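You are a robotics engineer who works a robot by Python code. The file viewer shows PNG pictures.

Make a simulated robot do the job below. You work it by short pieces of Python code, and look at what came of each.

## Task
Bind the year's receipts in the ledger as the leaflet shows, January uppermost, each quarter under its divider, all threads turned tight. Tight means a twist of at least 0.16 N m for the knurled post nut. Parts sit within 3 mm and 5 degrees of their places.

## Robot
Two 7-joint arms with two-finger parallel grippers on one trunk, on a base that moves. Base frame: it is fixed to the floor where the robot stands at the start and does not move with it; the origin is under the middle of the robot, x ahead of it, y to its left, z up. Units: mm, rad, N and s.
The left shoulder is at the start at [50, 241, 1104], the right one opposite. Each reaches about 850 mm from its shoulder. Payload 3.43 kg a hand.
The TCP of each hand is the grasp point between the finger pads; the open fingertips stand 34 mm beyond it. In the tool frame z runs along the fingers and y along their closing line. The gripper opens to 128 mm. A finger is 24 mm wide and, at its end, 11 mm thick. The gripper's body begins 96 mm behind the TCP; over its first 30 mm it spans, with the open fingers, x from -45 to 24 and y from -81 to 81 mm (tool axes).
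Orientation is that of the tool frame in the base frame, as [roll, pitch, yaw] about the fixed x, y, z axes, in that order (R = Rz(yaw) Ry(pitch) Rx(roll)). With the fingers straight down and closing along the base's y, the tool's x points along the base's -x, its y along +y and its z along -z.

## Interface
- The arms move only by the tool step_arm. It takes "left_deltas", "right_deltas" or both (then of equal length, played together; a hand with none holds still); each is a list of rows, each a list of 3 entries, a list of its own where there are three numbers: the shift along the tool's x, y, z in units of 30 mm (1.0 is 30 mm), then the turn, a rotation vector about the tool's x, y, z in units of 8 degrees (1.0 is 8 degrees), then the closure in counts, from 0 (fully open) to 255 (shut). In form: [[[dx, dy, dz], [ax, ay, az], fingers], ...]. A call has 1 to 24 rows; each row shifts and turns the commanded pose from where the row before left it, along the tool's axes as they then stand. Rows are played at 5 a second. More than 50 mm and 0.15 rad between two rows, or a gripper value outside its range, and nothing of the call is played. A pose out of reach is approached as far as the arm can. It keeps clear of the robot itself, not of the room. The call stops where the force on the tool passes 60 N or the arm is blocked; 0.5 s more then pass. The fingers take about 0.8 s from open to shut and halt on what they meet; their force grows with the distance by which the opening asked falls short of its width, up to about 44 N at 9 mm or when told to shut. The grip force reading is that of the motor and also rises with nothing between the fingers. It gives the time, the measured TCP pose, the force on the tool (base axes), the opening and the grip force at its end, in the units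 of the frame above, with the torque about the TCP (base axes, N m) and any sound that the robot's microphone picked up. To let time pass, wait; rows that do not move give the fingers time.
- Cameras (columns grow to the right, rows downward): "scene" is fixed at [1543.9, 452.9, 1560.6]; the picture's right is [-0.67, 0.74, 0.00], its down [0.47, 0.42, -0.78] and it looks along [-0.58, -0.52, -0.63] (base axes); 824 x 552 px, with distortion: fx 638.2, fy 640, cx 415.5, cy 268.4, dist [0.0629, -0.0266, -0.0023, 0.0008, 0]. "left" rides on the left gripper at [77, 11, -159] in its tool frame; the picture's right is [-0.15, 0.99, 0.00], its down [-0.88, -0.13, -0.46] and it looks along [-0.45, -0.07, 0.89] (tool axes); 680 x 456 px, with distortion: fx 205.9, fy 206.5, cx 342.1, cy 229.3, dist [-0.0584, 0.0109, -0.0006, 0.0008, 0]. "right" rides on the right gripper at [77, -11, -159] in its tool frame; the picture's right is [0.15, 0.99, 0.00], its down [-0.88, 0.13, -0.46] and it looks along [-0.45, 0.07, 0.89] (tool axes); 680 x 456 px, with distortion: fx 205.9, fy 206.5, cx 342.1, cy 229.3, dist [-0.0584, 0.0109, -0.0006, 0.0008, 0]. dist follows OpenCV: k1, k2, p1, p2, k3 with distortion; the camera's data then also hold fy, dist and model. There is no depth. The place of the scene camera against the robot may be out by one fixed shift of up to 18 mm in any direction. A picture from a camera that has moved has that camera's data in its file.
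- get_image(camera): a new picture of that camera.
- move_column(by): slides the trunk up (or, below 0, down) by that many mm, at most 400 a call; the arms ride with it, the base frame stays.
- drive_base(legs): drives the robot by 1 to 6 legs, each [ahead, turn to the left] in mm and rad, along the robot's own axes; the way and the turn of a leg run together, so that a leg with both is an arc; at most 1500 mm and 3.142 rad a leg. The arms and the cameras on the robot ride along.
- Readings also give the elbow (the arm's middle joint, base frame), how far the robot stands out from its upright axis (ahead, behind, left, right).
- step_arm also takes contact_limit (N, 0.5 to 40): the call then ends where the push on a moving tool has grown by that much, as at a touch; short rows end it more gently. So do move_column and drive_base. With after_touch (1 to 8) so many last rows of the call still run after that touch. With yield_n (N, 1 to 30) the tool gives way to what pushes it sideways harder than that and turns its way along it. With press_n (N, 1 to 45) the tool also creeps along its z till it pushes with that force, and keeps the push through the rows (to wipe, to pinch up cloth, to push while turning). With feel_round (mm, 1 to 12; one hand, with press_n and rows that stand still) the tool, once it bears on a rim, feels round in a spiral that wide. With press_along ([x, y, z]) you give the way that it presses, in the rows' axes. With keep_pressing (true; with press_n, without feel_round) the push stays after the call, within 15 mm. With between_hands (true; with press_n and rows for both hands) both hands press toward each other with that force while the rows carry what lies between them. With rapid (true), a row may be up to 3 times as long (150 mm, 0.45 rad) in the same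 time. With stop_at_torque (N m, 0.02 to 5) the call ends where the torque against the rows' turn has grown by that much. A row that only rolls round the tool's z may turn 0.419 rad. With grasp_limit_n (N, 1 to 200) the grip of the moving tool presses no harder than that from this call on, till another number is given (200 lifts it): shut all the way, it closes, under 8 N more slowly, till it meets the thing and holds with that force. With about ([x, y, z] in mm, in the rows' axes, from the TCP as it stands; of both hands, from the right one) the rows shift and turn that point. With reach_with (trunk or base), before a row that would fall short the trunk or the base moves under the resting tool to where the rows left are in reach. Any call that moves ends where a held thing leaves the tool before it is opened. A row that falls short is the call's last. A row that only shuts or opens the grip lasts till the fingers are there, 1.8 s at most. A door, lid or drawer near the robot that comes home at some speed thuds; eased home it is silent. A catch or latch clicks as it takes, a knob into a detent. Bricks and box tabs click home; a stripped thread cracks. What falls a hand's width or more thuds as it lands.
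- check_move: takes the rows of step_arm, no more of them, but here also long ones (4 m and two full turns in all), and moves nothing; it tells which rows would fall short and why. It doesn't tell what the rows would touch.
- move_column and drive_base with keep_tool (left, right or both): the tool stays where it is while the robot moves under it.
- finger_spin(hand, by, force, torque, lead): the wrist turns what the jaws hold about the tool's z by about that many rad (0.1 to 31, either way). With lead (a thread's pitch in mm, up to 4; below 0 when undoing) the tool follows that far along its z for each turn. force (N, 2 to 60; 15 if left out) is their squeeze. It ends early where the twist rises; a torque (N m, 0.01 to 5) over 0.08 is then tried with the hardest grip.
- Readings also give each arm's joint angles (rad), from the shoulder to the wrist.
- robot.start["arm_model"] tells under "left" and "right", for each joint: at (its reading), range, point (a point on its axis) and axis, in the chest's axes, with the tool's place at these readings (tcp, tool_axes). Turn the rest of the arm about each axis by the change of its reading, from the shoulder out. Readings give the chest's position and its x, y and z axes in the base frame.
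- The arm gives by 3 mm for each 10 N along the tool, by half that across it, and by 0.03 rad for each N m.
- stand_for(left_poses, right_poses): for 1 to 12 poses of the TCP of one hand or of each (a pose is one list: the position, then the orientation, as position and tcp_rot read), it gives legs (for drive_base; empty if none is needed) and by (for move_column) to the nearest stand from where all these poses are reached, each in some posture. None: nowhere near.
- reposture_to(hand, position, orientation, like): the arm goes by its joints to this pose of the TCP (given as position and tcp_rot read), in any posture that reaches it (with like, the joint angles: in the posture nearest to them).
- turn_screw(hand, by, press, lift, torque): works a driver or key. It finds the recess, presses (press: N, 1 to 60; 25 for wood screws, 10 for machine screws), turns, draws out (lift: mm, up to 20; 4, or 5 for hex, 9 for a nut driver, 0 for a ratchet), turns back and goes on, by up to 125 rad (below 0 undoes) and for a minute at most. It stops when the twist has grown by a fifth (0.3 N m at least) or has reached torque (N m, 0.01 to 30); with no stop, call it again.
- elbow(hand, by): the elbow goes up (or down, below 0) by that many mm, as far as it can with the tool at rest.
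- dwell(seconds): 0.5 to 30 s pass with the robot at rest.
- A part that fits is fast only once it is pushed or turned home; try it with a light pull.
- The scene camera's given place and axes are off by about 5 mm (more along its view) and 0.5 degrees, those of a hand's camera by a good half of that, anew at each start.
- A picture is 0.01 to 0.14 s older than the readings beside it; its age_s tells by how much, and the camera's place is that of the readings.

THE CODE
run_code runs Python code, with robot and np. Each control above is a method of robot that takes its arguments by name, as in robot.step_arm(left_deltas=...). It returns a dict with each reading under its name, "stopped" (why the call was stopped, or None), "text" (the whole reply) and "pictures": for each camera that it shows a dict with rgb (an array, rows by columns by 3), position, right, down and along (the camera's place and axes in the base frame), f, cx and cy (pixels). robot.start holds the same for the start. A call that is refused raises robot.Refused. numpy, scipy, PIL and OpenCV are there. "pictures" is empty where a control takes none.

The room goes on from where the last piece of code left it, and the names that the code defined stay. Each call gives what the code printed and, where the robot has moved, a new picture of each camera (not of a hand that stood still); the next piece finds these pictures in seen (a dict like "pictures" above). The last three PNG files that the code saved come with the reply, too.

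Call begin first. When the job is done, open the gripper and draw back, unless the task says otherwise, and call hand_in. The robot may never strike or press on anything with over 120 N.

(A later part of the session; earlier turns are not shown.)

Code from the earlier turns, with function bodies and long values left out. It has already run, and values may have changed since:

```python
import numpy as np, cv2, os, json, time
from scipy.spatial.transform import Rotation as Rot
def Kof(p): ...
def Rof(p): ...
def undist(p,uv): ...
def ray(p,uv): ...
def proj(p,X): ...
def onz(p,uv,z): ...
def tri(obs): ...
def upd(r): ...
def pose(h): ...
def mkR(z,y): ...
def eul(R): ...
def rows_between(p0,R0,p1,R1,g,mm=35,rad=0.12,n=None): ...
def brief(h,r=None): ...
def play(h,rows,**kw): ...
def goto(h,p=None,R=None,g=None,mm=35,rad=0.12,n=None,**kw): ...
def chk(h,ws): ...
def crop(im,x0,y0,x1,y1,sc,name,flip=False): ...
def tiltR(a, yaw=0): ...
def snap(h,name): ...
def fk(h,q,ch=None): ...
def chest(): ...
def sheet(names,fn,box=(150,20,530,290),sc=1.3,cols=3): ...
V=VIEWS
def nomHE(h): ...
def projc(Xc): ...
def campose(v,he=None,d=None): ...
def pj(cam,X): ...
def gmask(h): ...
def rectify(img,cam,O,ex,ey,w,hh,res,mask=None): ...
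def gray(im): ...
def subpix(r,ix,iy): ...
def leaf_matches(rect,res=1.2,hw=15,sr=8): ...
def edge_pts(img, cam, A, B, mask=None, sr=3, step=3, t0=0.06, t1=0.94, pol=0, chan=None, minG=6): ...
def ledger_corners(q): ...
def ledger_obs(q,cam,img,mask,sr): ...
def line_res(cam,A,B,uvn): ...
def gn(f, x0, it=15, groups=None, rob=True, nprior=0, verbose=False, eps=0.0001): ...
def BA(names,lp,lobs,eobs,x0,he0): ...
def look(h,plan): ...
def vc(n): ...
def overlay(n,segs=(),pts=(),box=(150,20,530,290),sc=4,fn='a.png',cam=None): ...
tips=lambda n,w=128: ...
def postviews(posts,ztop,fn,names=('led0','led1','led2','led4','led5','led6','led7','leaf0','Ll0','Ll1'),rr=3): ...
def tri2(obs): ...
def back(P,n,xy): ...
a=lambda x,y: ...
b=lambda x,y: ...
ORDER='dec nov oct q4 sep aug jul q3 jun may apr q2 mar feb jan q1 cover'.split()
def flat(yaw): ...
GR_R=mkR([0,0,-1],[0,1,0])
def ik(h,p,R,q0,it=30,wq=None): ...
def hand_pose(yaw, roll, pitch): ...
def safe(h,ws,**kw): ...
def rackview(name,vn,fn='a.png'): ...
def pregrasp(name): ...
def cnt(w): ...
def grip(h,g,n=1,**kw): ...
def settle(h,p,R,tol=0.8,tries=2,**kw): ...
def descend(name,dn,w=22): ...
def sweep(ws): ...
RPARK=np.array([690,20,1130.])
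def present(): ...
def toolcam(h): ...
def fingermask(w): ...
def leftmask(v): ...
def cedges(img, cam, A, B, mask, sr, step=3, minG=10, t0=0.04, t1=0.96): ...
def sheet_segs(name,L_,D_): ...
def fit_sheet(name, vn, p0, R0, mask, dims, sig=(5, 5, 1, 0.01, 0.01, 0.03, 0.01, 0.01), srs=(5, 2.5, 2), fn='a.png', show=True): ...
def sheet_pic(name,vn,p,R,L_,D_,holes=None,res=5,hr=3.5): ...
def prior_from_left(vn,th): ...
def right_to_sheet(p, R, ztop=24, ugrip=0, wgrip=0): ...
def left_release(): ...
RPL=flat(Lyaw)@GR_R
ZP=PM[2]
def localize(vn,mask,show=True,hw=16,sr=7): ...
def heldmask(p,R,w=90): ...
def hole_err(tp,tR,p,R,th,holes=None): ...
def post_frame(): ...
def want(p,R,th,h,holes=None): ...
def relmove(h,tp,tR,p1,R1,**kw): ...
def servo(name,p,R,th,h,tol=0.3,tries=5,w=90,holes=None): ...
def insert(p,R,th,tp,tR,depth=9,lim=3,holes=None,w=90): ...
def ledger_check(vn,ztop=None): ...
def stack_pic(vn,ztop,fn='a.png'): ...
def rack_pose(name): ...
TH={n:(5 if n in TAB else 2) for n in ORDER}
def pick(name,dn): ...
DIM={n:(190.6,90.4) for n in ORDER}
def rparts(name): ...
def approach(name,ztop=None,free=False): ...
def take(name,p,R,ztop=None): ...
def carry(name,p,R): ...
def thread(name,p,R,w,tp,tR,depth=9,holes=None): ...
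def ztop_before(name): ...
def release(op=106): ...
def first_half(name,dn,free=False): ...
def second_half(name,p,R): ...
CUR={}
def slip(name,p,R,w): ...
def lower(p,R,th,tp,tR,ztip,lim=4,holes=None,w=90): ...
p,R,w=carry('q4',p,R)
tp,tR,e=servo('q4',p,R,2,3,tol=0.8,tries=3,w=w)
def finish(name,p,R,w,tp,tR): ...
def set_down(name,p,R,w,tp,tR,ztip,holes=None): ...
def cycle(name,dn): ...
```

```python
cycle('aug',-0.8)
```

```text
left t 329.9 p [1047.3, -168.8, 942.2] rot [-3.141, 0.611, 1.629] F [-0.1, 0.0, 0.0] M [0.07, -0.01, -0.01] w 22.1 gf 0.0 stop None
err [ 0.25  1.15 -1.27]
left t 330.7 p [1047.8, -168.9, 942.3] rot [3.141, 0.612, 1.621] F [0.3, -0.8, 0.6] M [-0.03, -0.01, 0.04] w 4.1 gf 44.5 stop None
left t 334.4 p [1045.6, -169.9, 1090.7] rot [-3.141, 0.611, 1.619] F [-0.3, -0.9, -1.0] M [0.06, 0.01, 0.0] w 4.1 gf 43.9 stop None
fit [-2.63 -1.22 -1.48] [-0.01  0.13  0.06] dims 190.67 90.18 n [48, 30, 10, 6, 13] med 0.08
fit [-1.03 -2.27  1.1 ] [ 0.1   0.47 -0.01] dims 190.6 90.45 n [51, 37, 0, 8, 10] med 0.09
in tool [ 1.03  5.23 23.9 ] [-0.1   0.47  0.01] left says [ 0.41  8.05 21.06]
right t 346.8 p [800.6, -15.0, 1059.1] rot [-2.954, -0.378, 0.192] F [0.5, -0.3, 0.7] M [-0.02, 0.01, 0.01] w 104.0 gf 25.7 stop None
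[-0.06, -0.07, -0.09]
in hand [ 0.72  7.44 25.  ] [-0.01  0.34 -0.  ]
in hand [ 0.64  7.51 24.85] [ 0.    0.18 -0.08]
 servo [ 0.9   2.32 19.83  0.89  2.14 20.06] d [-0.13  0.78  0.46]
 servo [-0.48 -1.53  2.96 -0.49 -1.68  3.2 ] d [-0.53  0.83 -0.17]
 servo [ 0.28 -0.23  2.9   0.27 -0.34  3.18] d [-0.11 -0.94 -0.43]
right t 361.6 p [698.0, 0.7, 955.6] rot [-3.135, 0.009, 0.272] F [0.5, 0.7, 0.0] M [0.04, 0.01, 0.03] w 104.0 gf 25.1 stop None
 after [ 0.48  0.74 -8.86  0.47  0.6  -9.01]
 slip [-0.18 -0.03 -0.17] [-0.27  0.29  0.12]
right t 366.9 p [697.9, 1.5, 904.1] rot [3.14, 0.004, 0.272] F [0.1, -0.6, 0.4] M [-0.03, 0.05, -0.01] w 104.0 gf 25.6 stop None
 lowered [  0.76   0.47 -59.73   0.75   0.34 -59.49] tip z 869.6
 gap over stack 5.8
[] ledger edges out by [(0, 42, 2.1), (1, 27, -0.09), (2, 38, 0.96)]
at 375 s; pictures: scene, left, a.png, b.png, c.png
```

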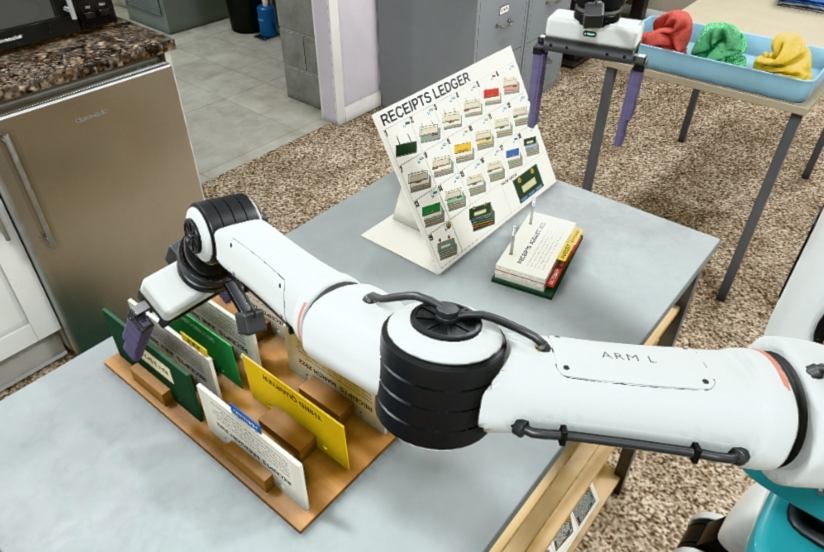

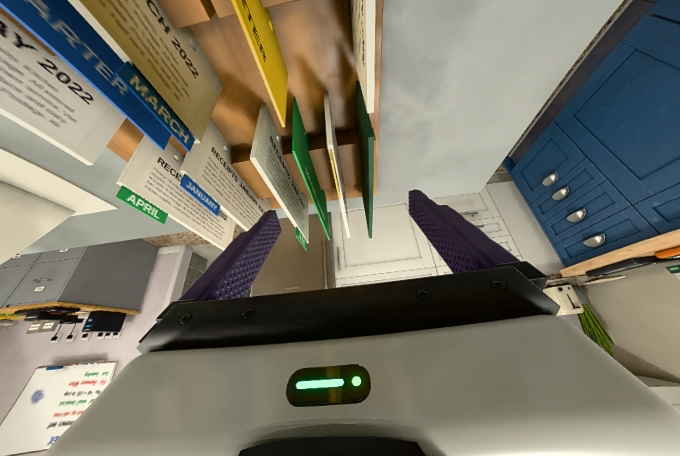

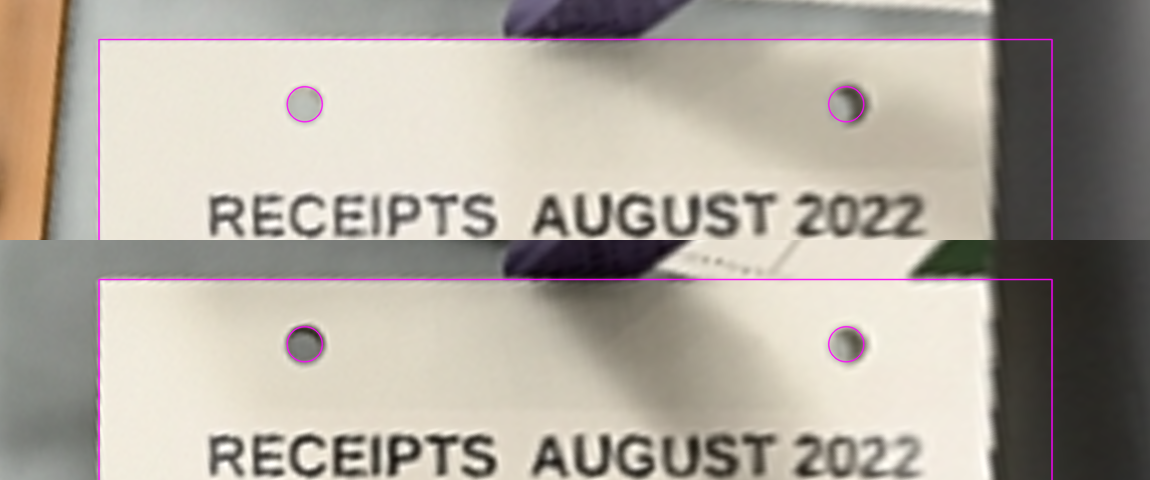

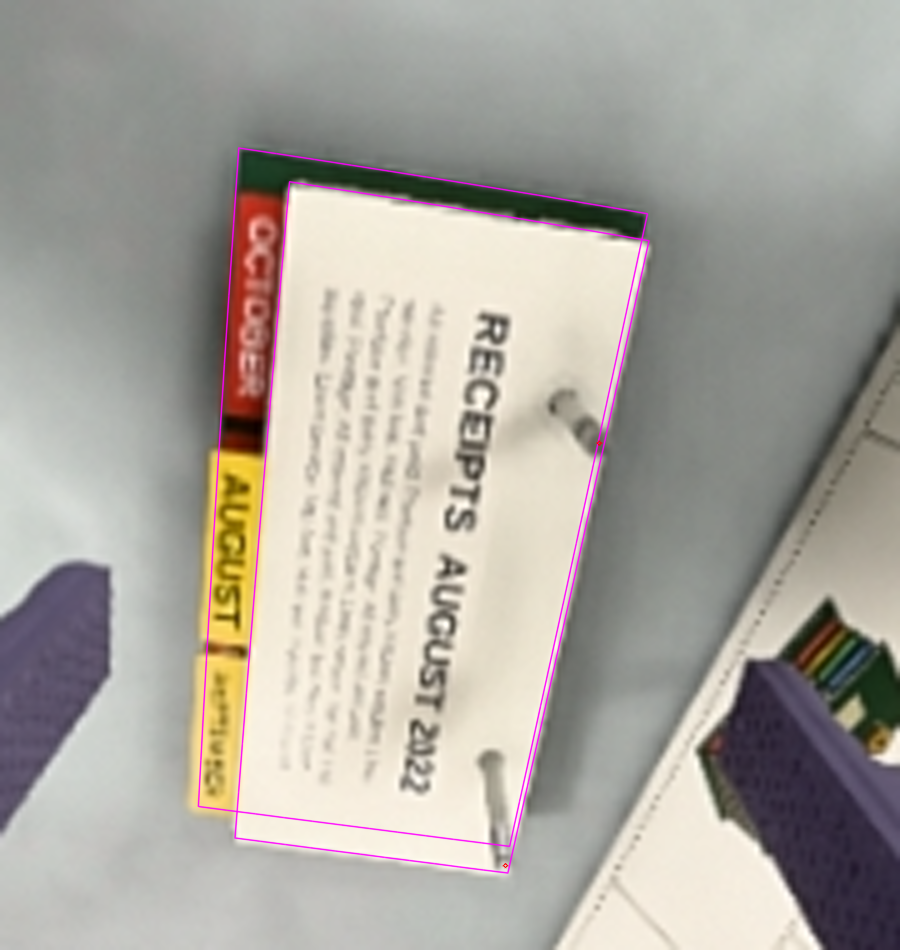

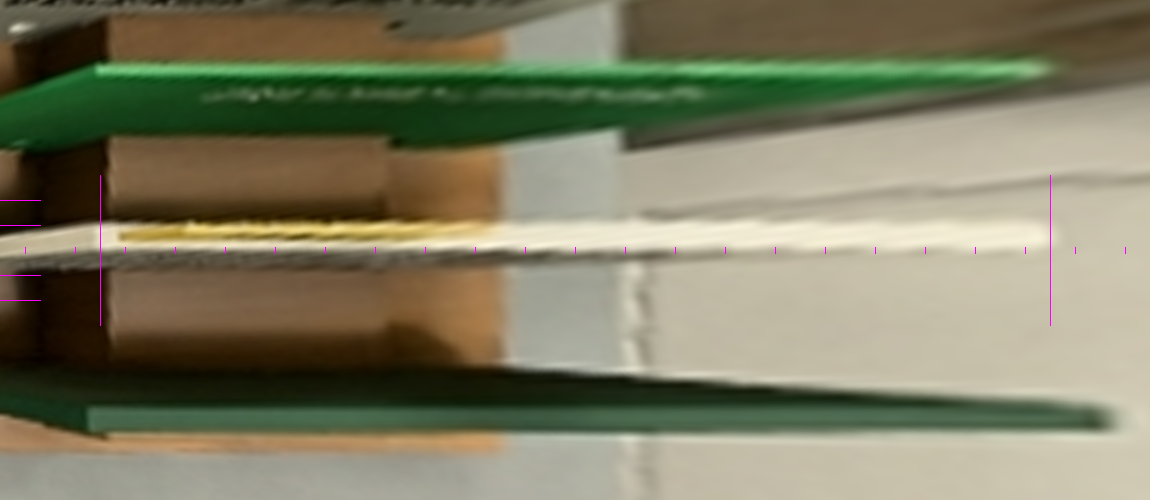

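```python
cycle('jul',-2.8)
```

```text
left t 380.0 p [1298.2, -154.2, 943.2] rot [3.138, 0.606, 1.628] F [-0.1, 0.3, -1.1] M [-0.01, 0.01, 0.02] w 22.2 gf 0.0 stop None
err [-0.54  0.15 -1.35]
left t 380.7 p [1298.3, -154.2, 943.4] rot [3.136, 0.608, 1.628] F [0.0, -0.3, 0.3] M [0.01, -0.01, 0.0] w 4.1 gf 44.2 stop None
left t 384.5 p [1298.4, -154.0, 1087.6] rot [3.138, 0.606, 1.628] F [0.8, 0.1, -1.2] M [0.05, -0.01, 0.0] w 4.1 gf 44.2 stop None
fit [-0.16  0.05 -0.19] [-0.48 -0.03 -0.16] dims 190.73 90.12 n [50, 30, 12, 31] med 0.12
fit [ 0.12  0.23 -0.89] [ 0.04  0.17 -0.19] dims 190.6 90.36 n [47, 37, 0, 30] med 0.09
in tool [-0.12  0.23 25.89] [-0.04  0.17  0.19] left says [ 1.23  1.76 24.82]
right t 398.5 p [801.1, -20.6, 1059.6] rot [-2.944, -0.371, 0.189] F [0.0, -0.1, -0.2] M [0.22, -0.06, 0.01] w 89.2 gf 25.0 stop None
[-0.19, -0.16, 0.15]
in hand [-0.38 -0.06 24.81] [-0.05  0.27 -0.07]
in hand [-0.49 -0.05 24.65] [-0.04  0.21 -0.17]
 servo [-0.46  0.21 20.92 -0.47 -0.2  21.28] d [-0.43  0.48 -1.14]
 servo [ 0.78 -0.17  2.64  0.77 -0.61  3.03] d [ 0.25 -0.69 -0.89]
STOPPED stopped in row 6 (right hand): the force on the tool changed by as much as was asked; the commanded pose now lies on the row's line, as far along as the tool got
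right t 411.1 p [703.3, -5.4, 963.8] rot [-3.133, 0.009, 0.265] F [0.7, 0.8, -0.2] M [0.02, -0.04, 0.01] w 89.2 gf 25.1 stop stopped in row 6 (right hand): the force on the tool changed by as much as was asked; the commanded pose now lies on the row's line, as far along as the tool got
 after [-0.83  0.33 -0.05 -0.84  0.82 -0.22]
 slip [-0.03  0.    0.17] [ 0.09 -0.08  0.  ]
 servo [1.55 0.05 2.08 1.54 0.48 2.43] d [-0.05  0.06  0.  ]
 servo [-0.79 -0.28  2.91 -0.8  -0.76  3.18] d [-0.05 -0.24  0.52]
right t 415.9 p [701.5, -6.9, 953.9] rot [3.141, 0.003, 0.264] F [0.7, 0.3, 1.1] M [0.03, -0.02, -0.02] w 89.2 gf 25.1 stop None
 after [ 0.69  0.34 -8.89  0.68  0.75 -8.58]
 slip [-0.12  0.07  0.24] [0.09 0.05 0.08]
right t 421.1 p [700.5, -4.4, 908.2] rot [3.14, 0.003, 0.276] F [0.2, -0.3, 0.7] M [0.01, -0.08, 0.03] w 89.2 gf 25.1 stop None
 lowered [ -0.3   -0.1  -54.85  -0.31  -0.81 -54.43] tip z 874.4
 gap over stack 5.7
[] ledger edges out by [(0, 40, 2.57), (1, 27, -0.29), (2, 36, 1.75)]
at 428 s; pictures: scene, right, left, a.png, b.png, c.png
```

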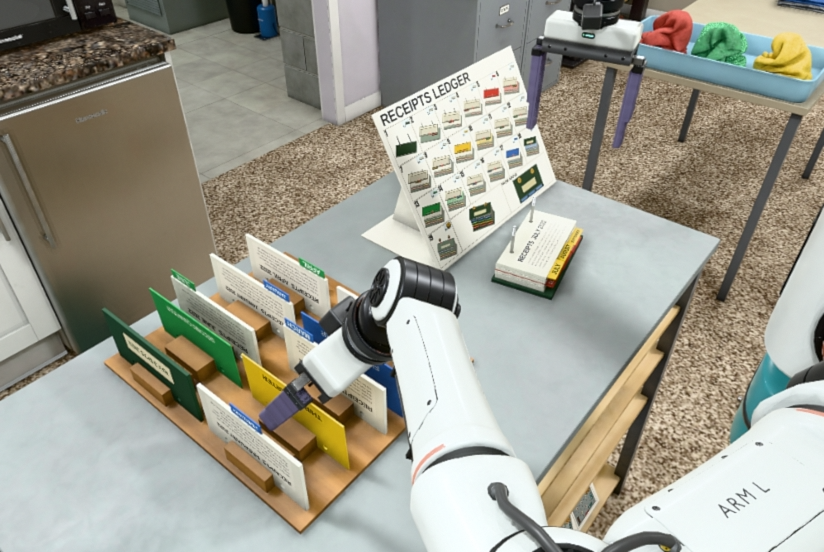

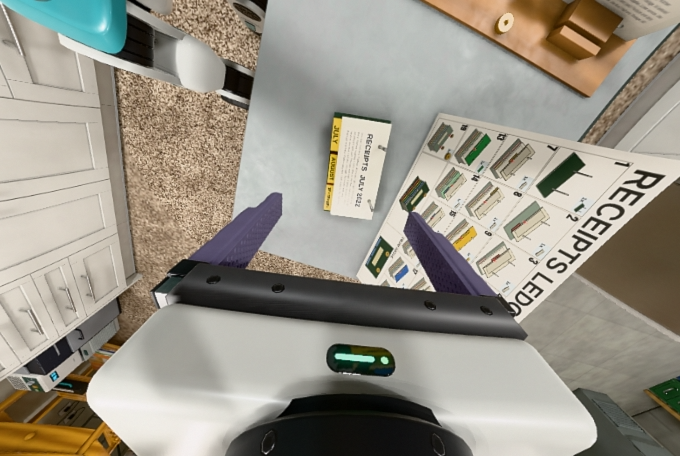

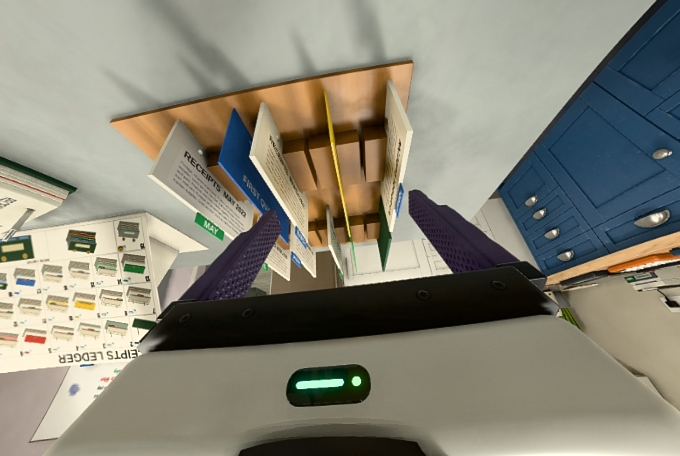

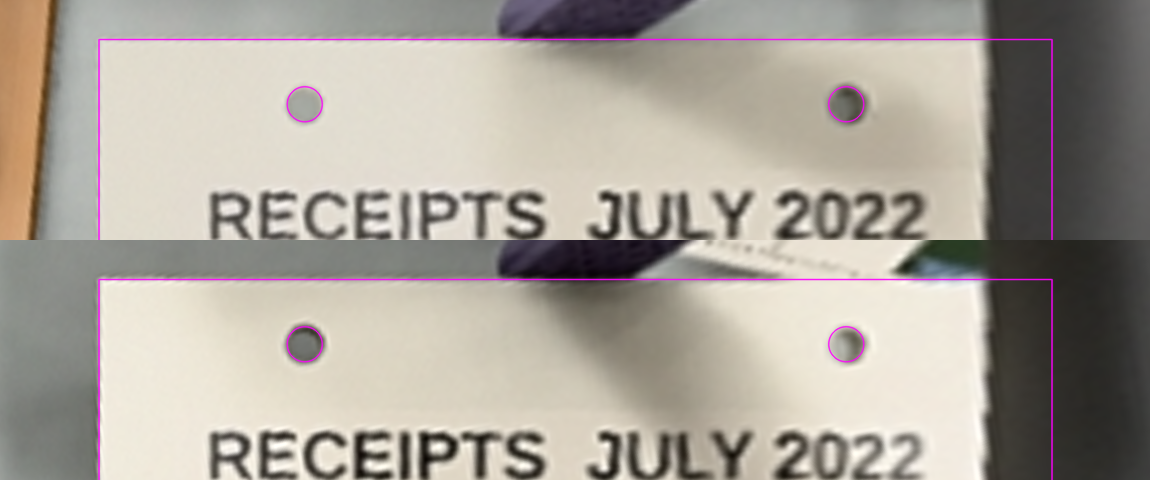

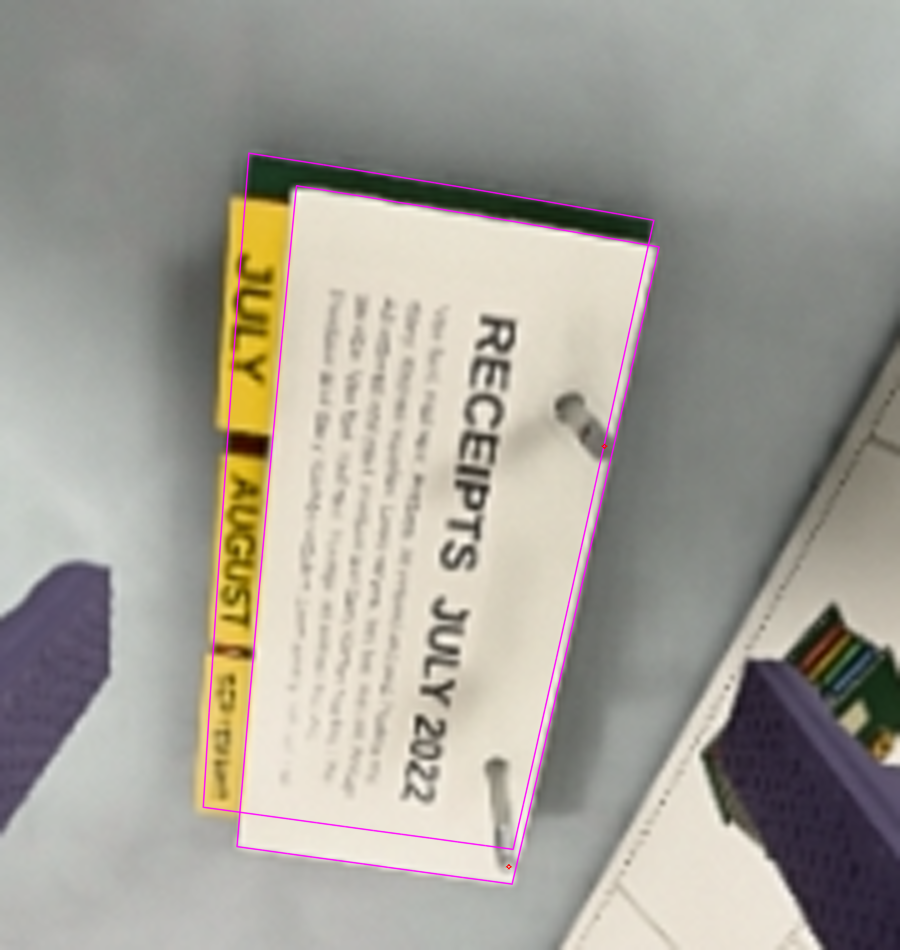

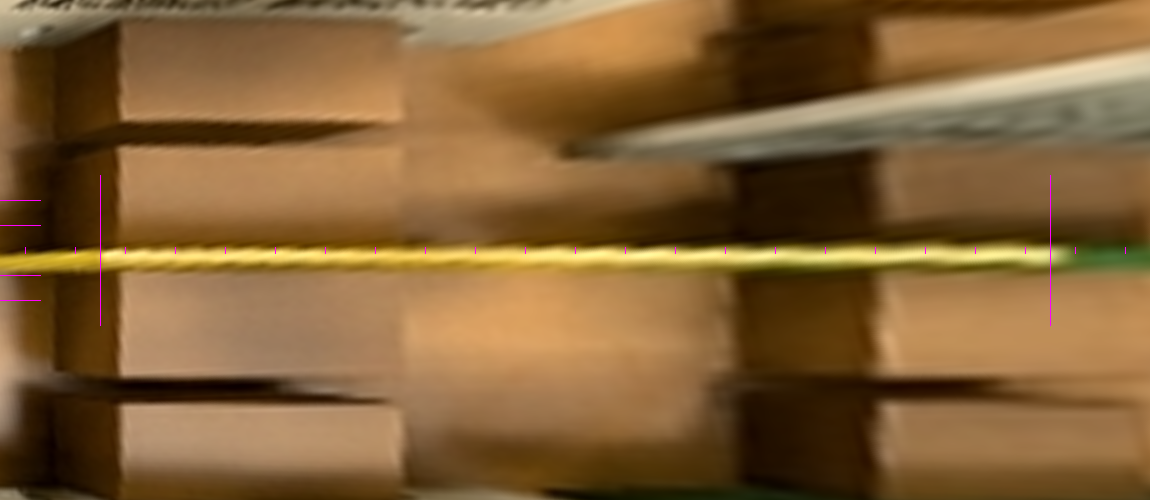

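```python
DIM['q3']=(190.0,90.0)
cycle('q3',1.4)
```

```text
left t 433.4 p [1255.5, 58.5, 942.6] rot [-3.133, 0.611, 1.63] F [-0.7, -0.5, 0.0] M [-0.01, -0.01, 0.0] w 22.4 gf 0.1 stop None
err [ 0.23  0.75 -0.3 ]
left t 434.3 p [1254.9, 56.6, 942.7] rot [-3.127, 0.611, 1.629] F [-3.2, 0.8, 0.0] M [-0.05, 0.2, -0.16] w 0.8 gf 43.0 stop None
left t 438.1 p [1257.3, 57.4, 1087.0] rot [-3.133, 0.61, 1.629] F [0.0, -0.5, -0.3] M [0.01, 0.02, -0.02] w 0.8 gf 43.6 stop None
fit [-0.82 -2.   -0.36] [0.06 0.15 0.  ] dims 190.03 89.91 n [51, 30, 19, 42] med 0.1
fit [-1.39  2.14 -2.1 ] [0.08 0.24 0.13] dims 190.0 89.9 n [55, 36, 0, 45] med 0.09
in tool [ 1.39  2.14 30.1 ] [-0.08  0.24 -0.13] left says [ 1.45  5.26 30.02]
right t 451.7 p [797.1, -18.7, 1061.1] rot [-2.956, -0.366, 0.188] F [0.1, 0.3, -1.0] M [0.02, -0.05, 0.0] w 89.1 gf 24.6 stop None
[-0.32, -0.1, -0.08]
in hand [ 1.25 -0.19 27.73] [ 0.02  0.53 -0.09]
in hand [ 1.25 -0.13 27.69] [ 0.04  0.47 -0.21]
 servo [-0.31  0.68 21.48 -0.32  0.5  21.63] d [ 0.44 -0.5   0.13]
 servo [ 0.28 -0.87  1.37  0.27 -1.07  1.46] d [ 0.26 -0.37 -0.89]
 servo [-0.64  0.96  3.58 -0.65  0.81  3.77] d [ 0.54  0.4  -0.54]
 servo [ 0.16 -0.51  2.56  0.15 -0.73  2.7 ] d [-0.54  0.75  0.39]
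right t 467.3 p [701.8, -6.2, 954.4] rot [3.14, 0.01, 0.262] F [-0.3, 1.4, -0.2] M [0.03, -0.02, 0.02] w 89.1 gf 24.8 stop None
 after [ 0.2  -0.07 -8.96  0.19  0.72 -8.8 ]
 slip [-0.03 -0.02  0.07] [ 0.13 -0.29 -0.03]
right t 472.3 p [700.9, -6.0, 913.6] rot [3.14, 0.01, 0.27] F [-0.1, 0.2, 2.8] M [-0.02, 0.0, 0.01] w 89.1 gf 25.3 stop None
 lowered [ -0.02  -0.23 -49.66  -0.03  -0.33 -49.48] tip z 879.5
 gap over stack 5.8
[] ledger edges out by [(0, 41, 3.23), (1, 27, -0.09), (2, 35, 1.53)]
at 480 s; pictures: scene, right, left, a.png, b.png, c.png
```

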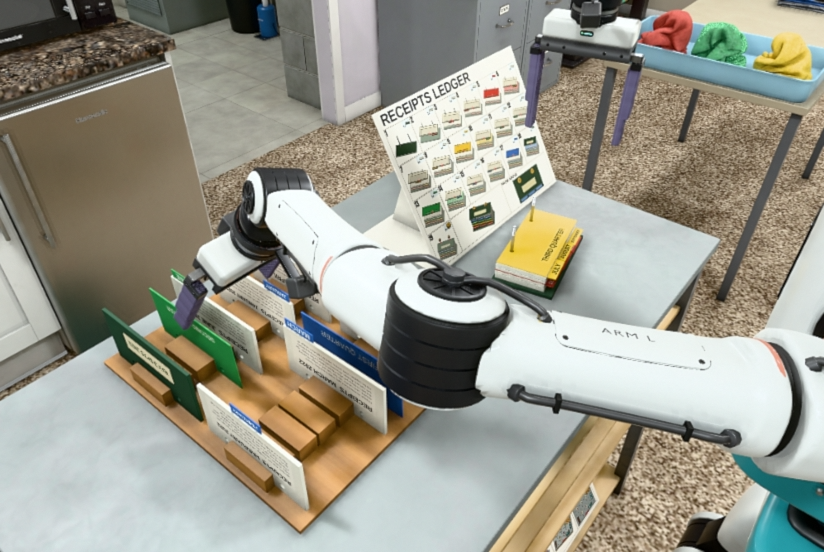

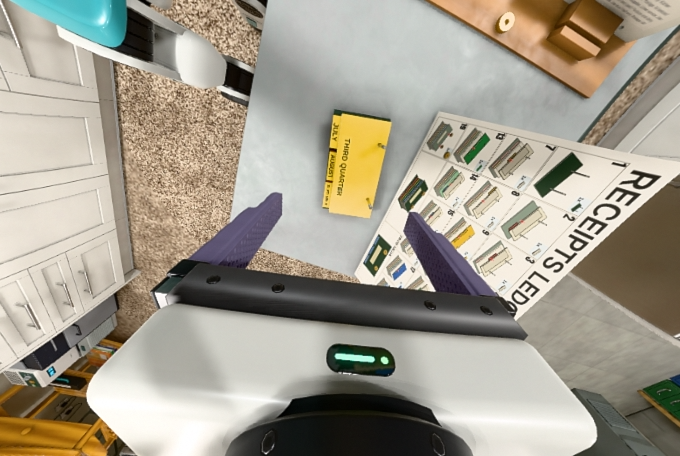

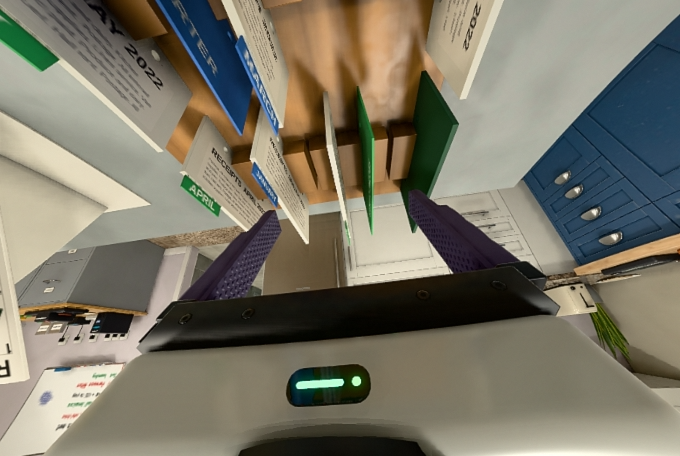

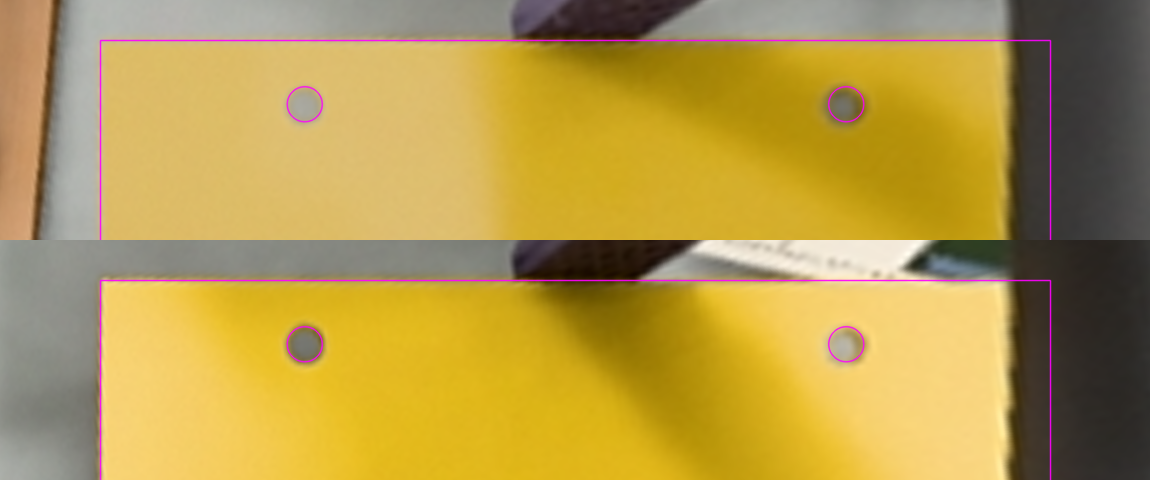

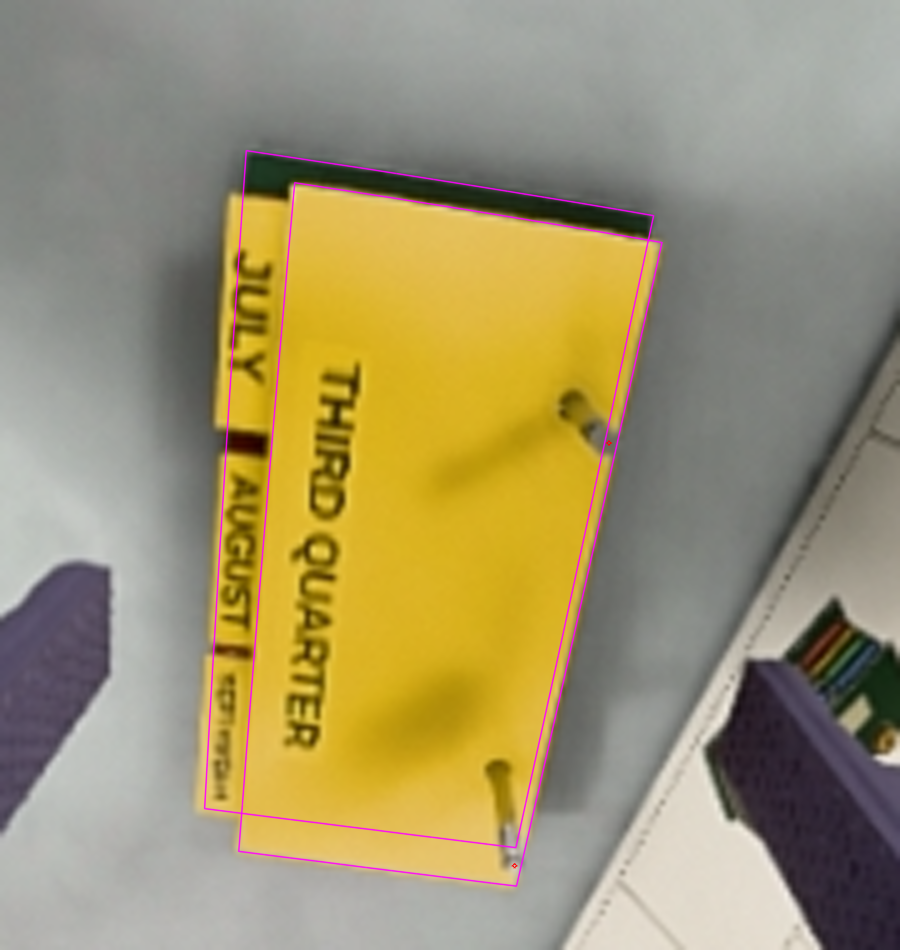

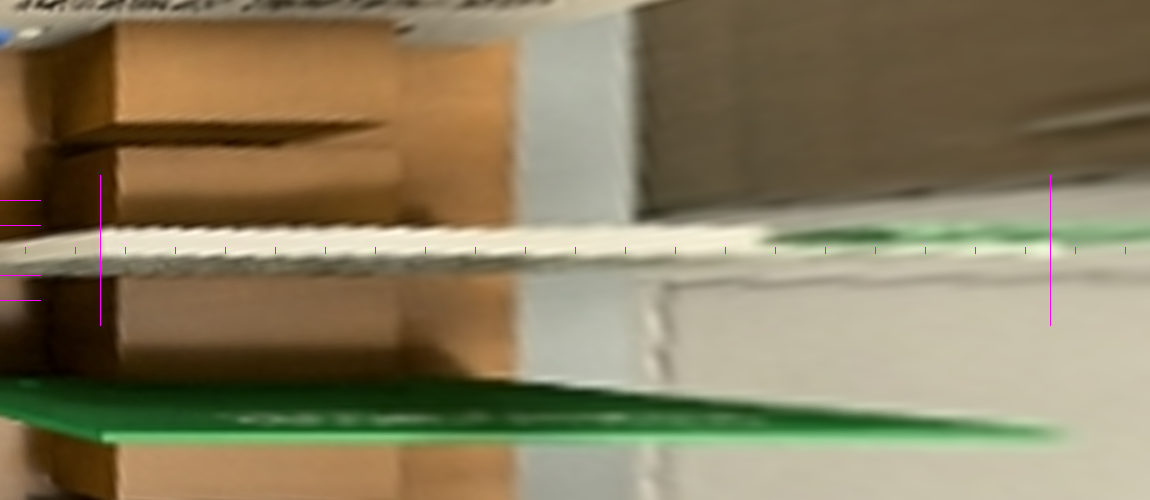

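```python
cycle('jun',-1.8)
```

```text
left t 484.8 p [1228.3, -159.3, 942.6] rot [3.138, 0.612, 1.622] F [-0.3, 0.5, 0.4] M [0.04, -0.01, 0.02] w 22.0 gf 0.0 stop None
err [ 0.71  0.75 -0.03]
left t 485.6 p [1228.1, -159.2, 942.2] rot [3.14, 0.611, 1.627] F [-0.1, 0.4, 0.4] M [0.04, 0.06, -0.06] w 3.9 gf 44.0 stop None
left t 489.2 p [1231.3, -159.0, 1088.7] rot [3.138, 0.606, 1.628] F [0.9, 0.1, -0.4] M [0.04, 0.02, -0.01] w 3.9 gf 43.4 stop None
fit [-1.61 -1.72  0.33] [-0.1   0.17 -0.01] dims 190.62 90.38 n [51, 29, 21, 26] med 0.09
fit [ 0.65 -3.04 -0.53] [ 0.06  0.38 -0.04] dims 190.6 90.38 n [51, 37, 0, 31] med 0.1
in tool [-0.65 -3.04 25.53] [-0.06  0.38  0.04] left says [ 0.38 -1.6  23.96]
right t 502.2 p [799.5, -19.0, 1059.5] rot [-2.964, -0.37, 0.193] F [-0.2, -1.9, 0.2] M [0.0, -0.01, -0.01] w 89.1 gf 25.0 stop None
[-0.11, -0.54, -0.08]
in hand [-0.37 -0.25 24.05] [-0.05  0.23  0.11]
in hand [-0.45 -0.16 23.98] [-0.03  0.19 -0.03]
 servo [-1.28  0.28 21.31 -1.29  0.14 21.47] d [ 0.05  0.96 -0.44]
 servo [ 0.2   0.    1.76  0.19 -0.16  1.87] d [-0.63 -0.09 -0.89]
right t 516.8 p [702.1, -5.6, 954.5] rot [-3.14, 0.006, 0.274] F [-0.4, -0.4, -0.5] M [-0.01, 0.0, 0.03] w 89.1 gf 24.5 stop None
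 after [-1.02  0.25 -7.7  -1.03  0.08 -7.52]
 slip [-0.02  0.16  0.21] [-0.3   0.01  0.06]
right t 521.8 p [701.1, -6.4, 916.4] rot [3.142, 0.005, 0.266] F [-0.7, 1.0, 1.9] M [-0.05, -0.04, 0.0] w 89.1 gf 25.3 stop None
 lowered [  0.22  -0.65 -47.03   0.21   0.08 -46.77] tip z 881.5
 gap over stack 6.5
[] ledger edges out by [(0, 14, 4.11), (1, 26, 0.03), (2, 30, 1.89)]
at 528 s; pictures: scene, right, left, a.png, b.png, c.png
```

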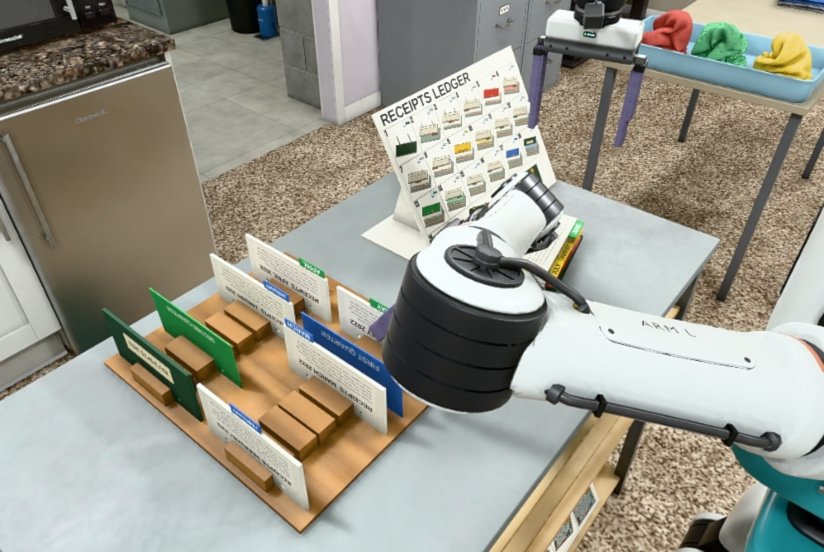

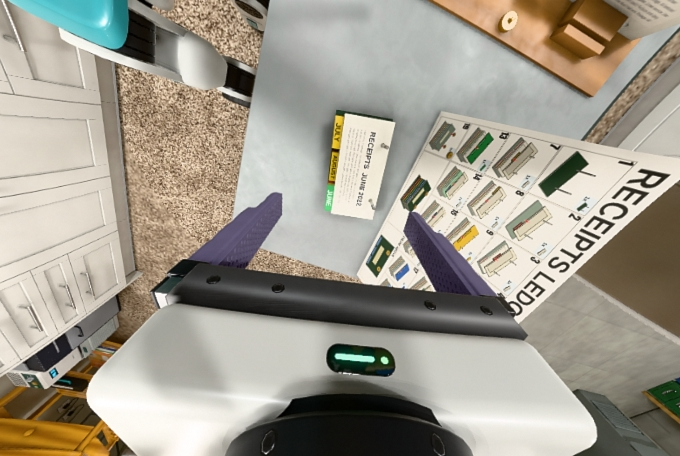

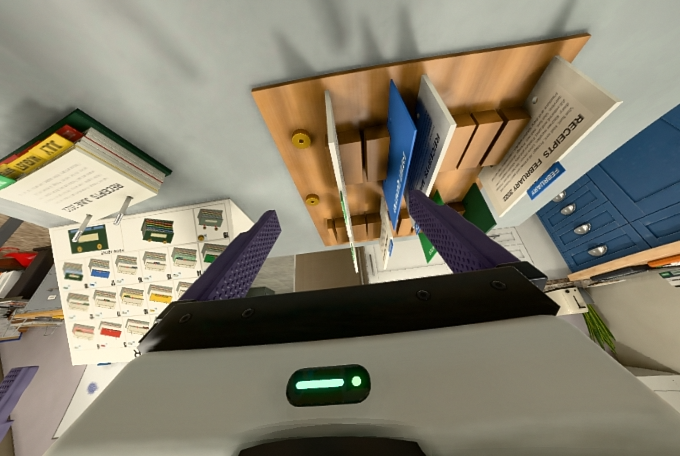

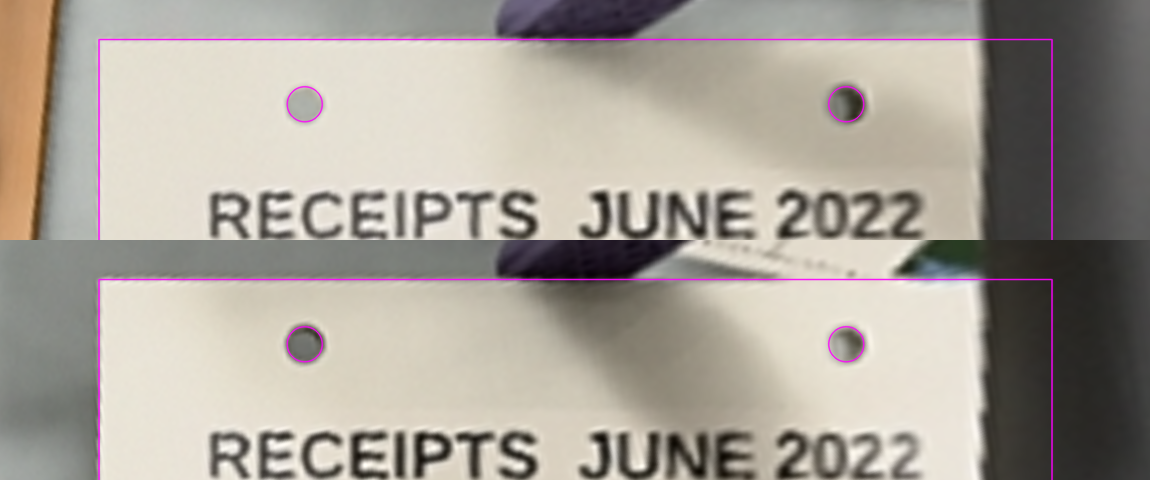

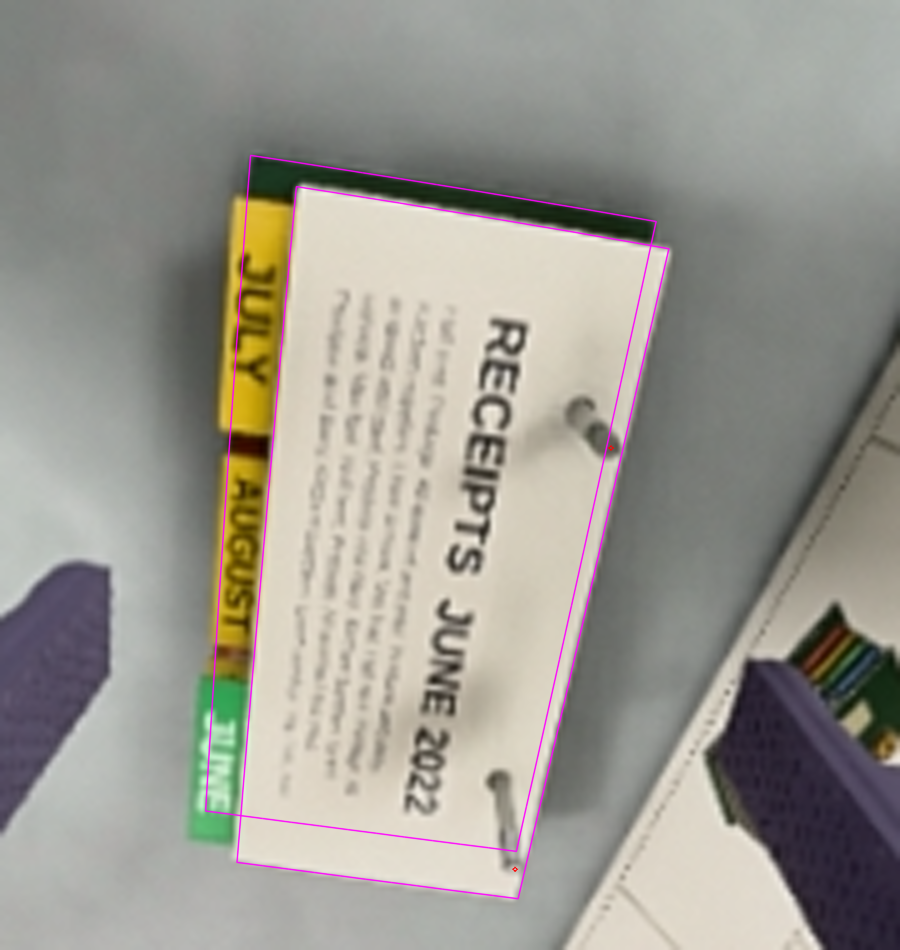

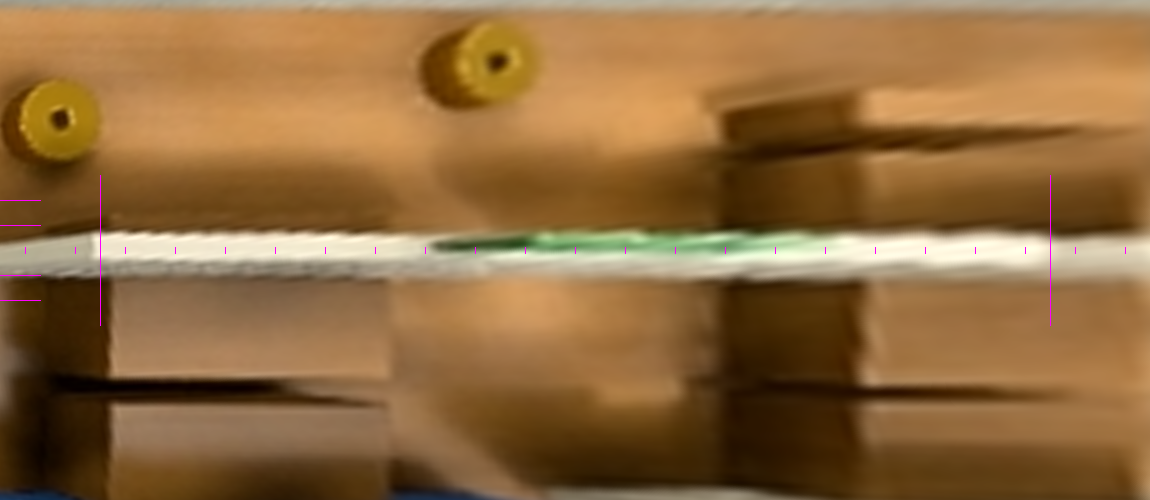

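```python
cycle('may',-0.8)
```

```text
left t 533.3 p [1072.8, 50.2, 943.1] rot [3.137, 0.609, 1.623] F [0.9, -1.0, -0.1] M [0.0, -0.02, 0.0] w 21.6 gf 0.1 stop None
err [-1.52  0.25  0.02]
left t 534.1 p [1072.5, 50.0, 943.4] rot [3.137, 0.609, 1.623] F [0.3, 0.6, 0.5] M [-0.04, 0.04, -0.01] w 3.8 gf 44.0 stop None
left t 537.8 p [1072.1, 49.6, 1086.2] rot [3.137, 0.607, 1.623] F [0.0, 0.2, -0.8] M [0.04, -0.03, 0.0] w 3.8 gf 44.6 stop None
fit [ 2.5  -1.56 -0.38] [ 0.02  0.08 -0.25] dims 190.63 90.3 n [48, 29, 10, 8, 13] med 0.09
fit [-1.04 -2.2  -0.93] [0.07 0.33 0.43] dims 190.6 90.36 n [47, 37, 0, 9, 10] med 0.08
in tool [ 1.04  5.3  25.93] [-0.07  0.33 -0.43] left says [ 4.61  7.86 25.16]
right t 549.5 p [797.0, -12.7, 1060.3] rot [-2.953, -0.375, 0.178] F [-0.7, -0.5, 0.7] M [-0.03, 0.02, 0.0] w 104.2 gf 25.4 stop None
[-0.01, -0.22, -0.18]
in hand [ 0.3   7.28 25.13] [-0.05  0.08 -0.32]
in hand [ 0.24  7.44 25.14] [-0.03 -0.02 -0.46]
 servo [-1.88  1.38 20.52 -1.89  0.69 20.59] d [-0.03 -0.92 -0.15]
 servo [1.76 0.11 2.21 1.76 0.38 3.19] d [-0.03  0.34 -0.82]
 servo [ 0.2  -1.1   3.04  0.19 -0.82  3.04] d [ 0.19 -0.8   0.69]
 servo [ 0.02 -0.15  3.    0.01  0.16  3.12] d [-0.39 -0.4  -0.38]
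right t 564.8 p [700.1, 1.2, 954.7] rot [-3.141, 0.002, 0.27] F [-0.8, -0.3, 0.1] M [0.0, 0.04, -0.02] w 104.2 gf 24.9 stop None
 after [-1.04  0.73 -8.83 -1.05  0.14 -8.8 ]
 slip [-0.02  0.03  0.05] [-0.09 -0.1   0.01]
right t 569.9 p [699.5, 1.0, 921.4] rot [3.141, 0.003, 0.261] F [-0.4, 0.5, -0.2] M [0.05, 0.01, 0.02] w 104.2 gf 25.7 stop None
 lowered [  0.56   0.17 -42.42   0.55   0.57 -42.42] tip z 887.1
 gap over stack 6.0
[] ledger edges out by [(0, 5, -2.75), (1, 27, -0.15), (2, 21, 2.2)]
at 577 s; pictures: scene, left, a.png, b.png, c.png
```

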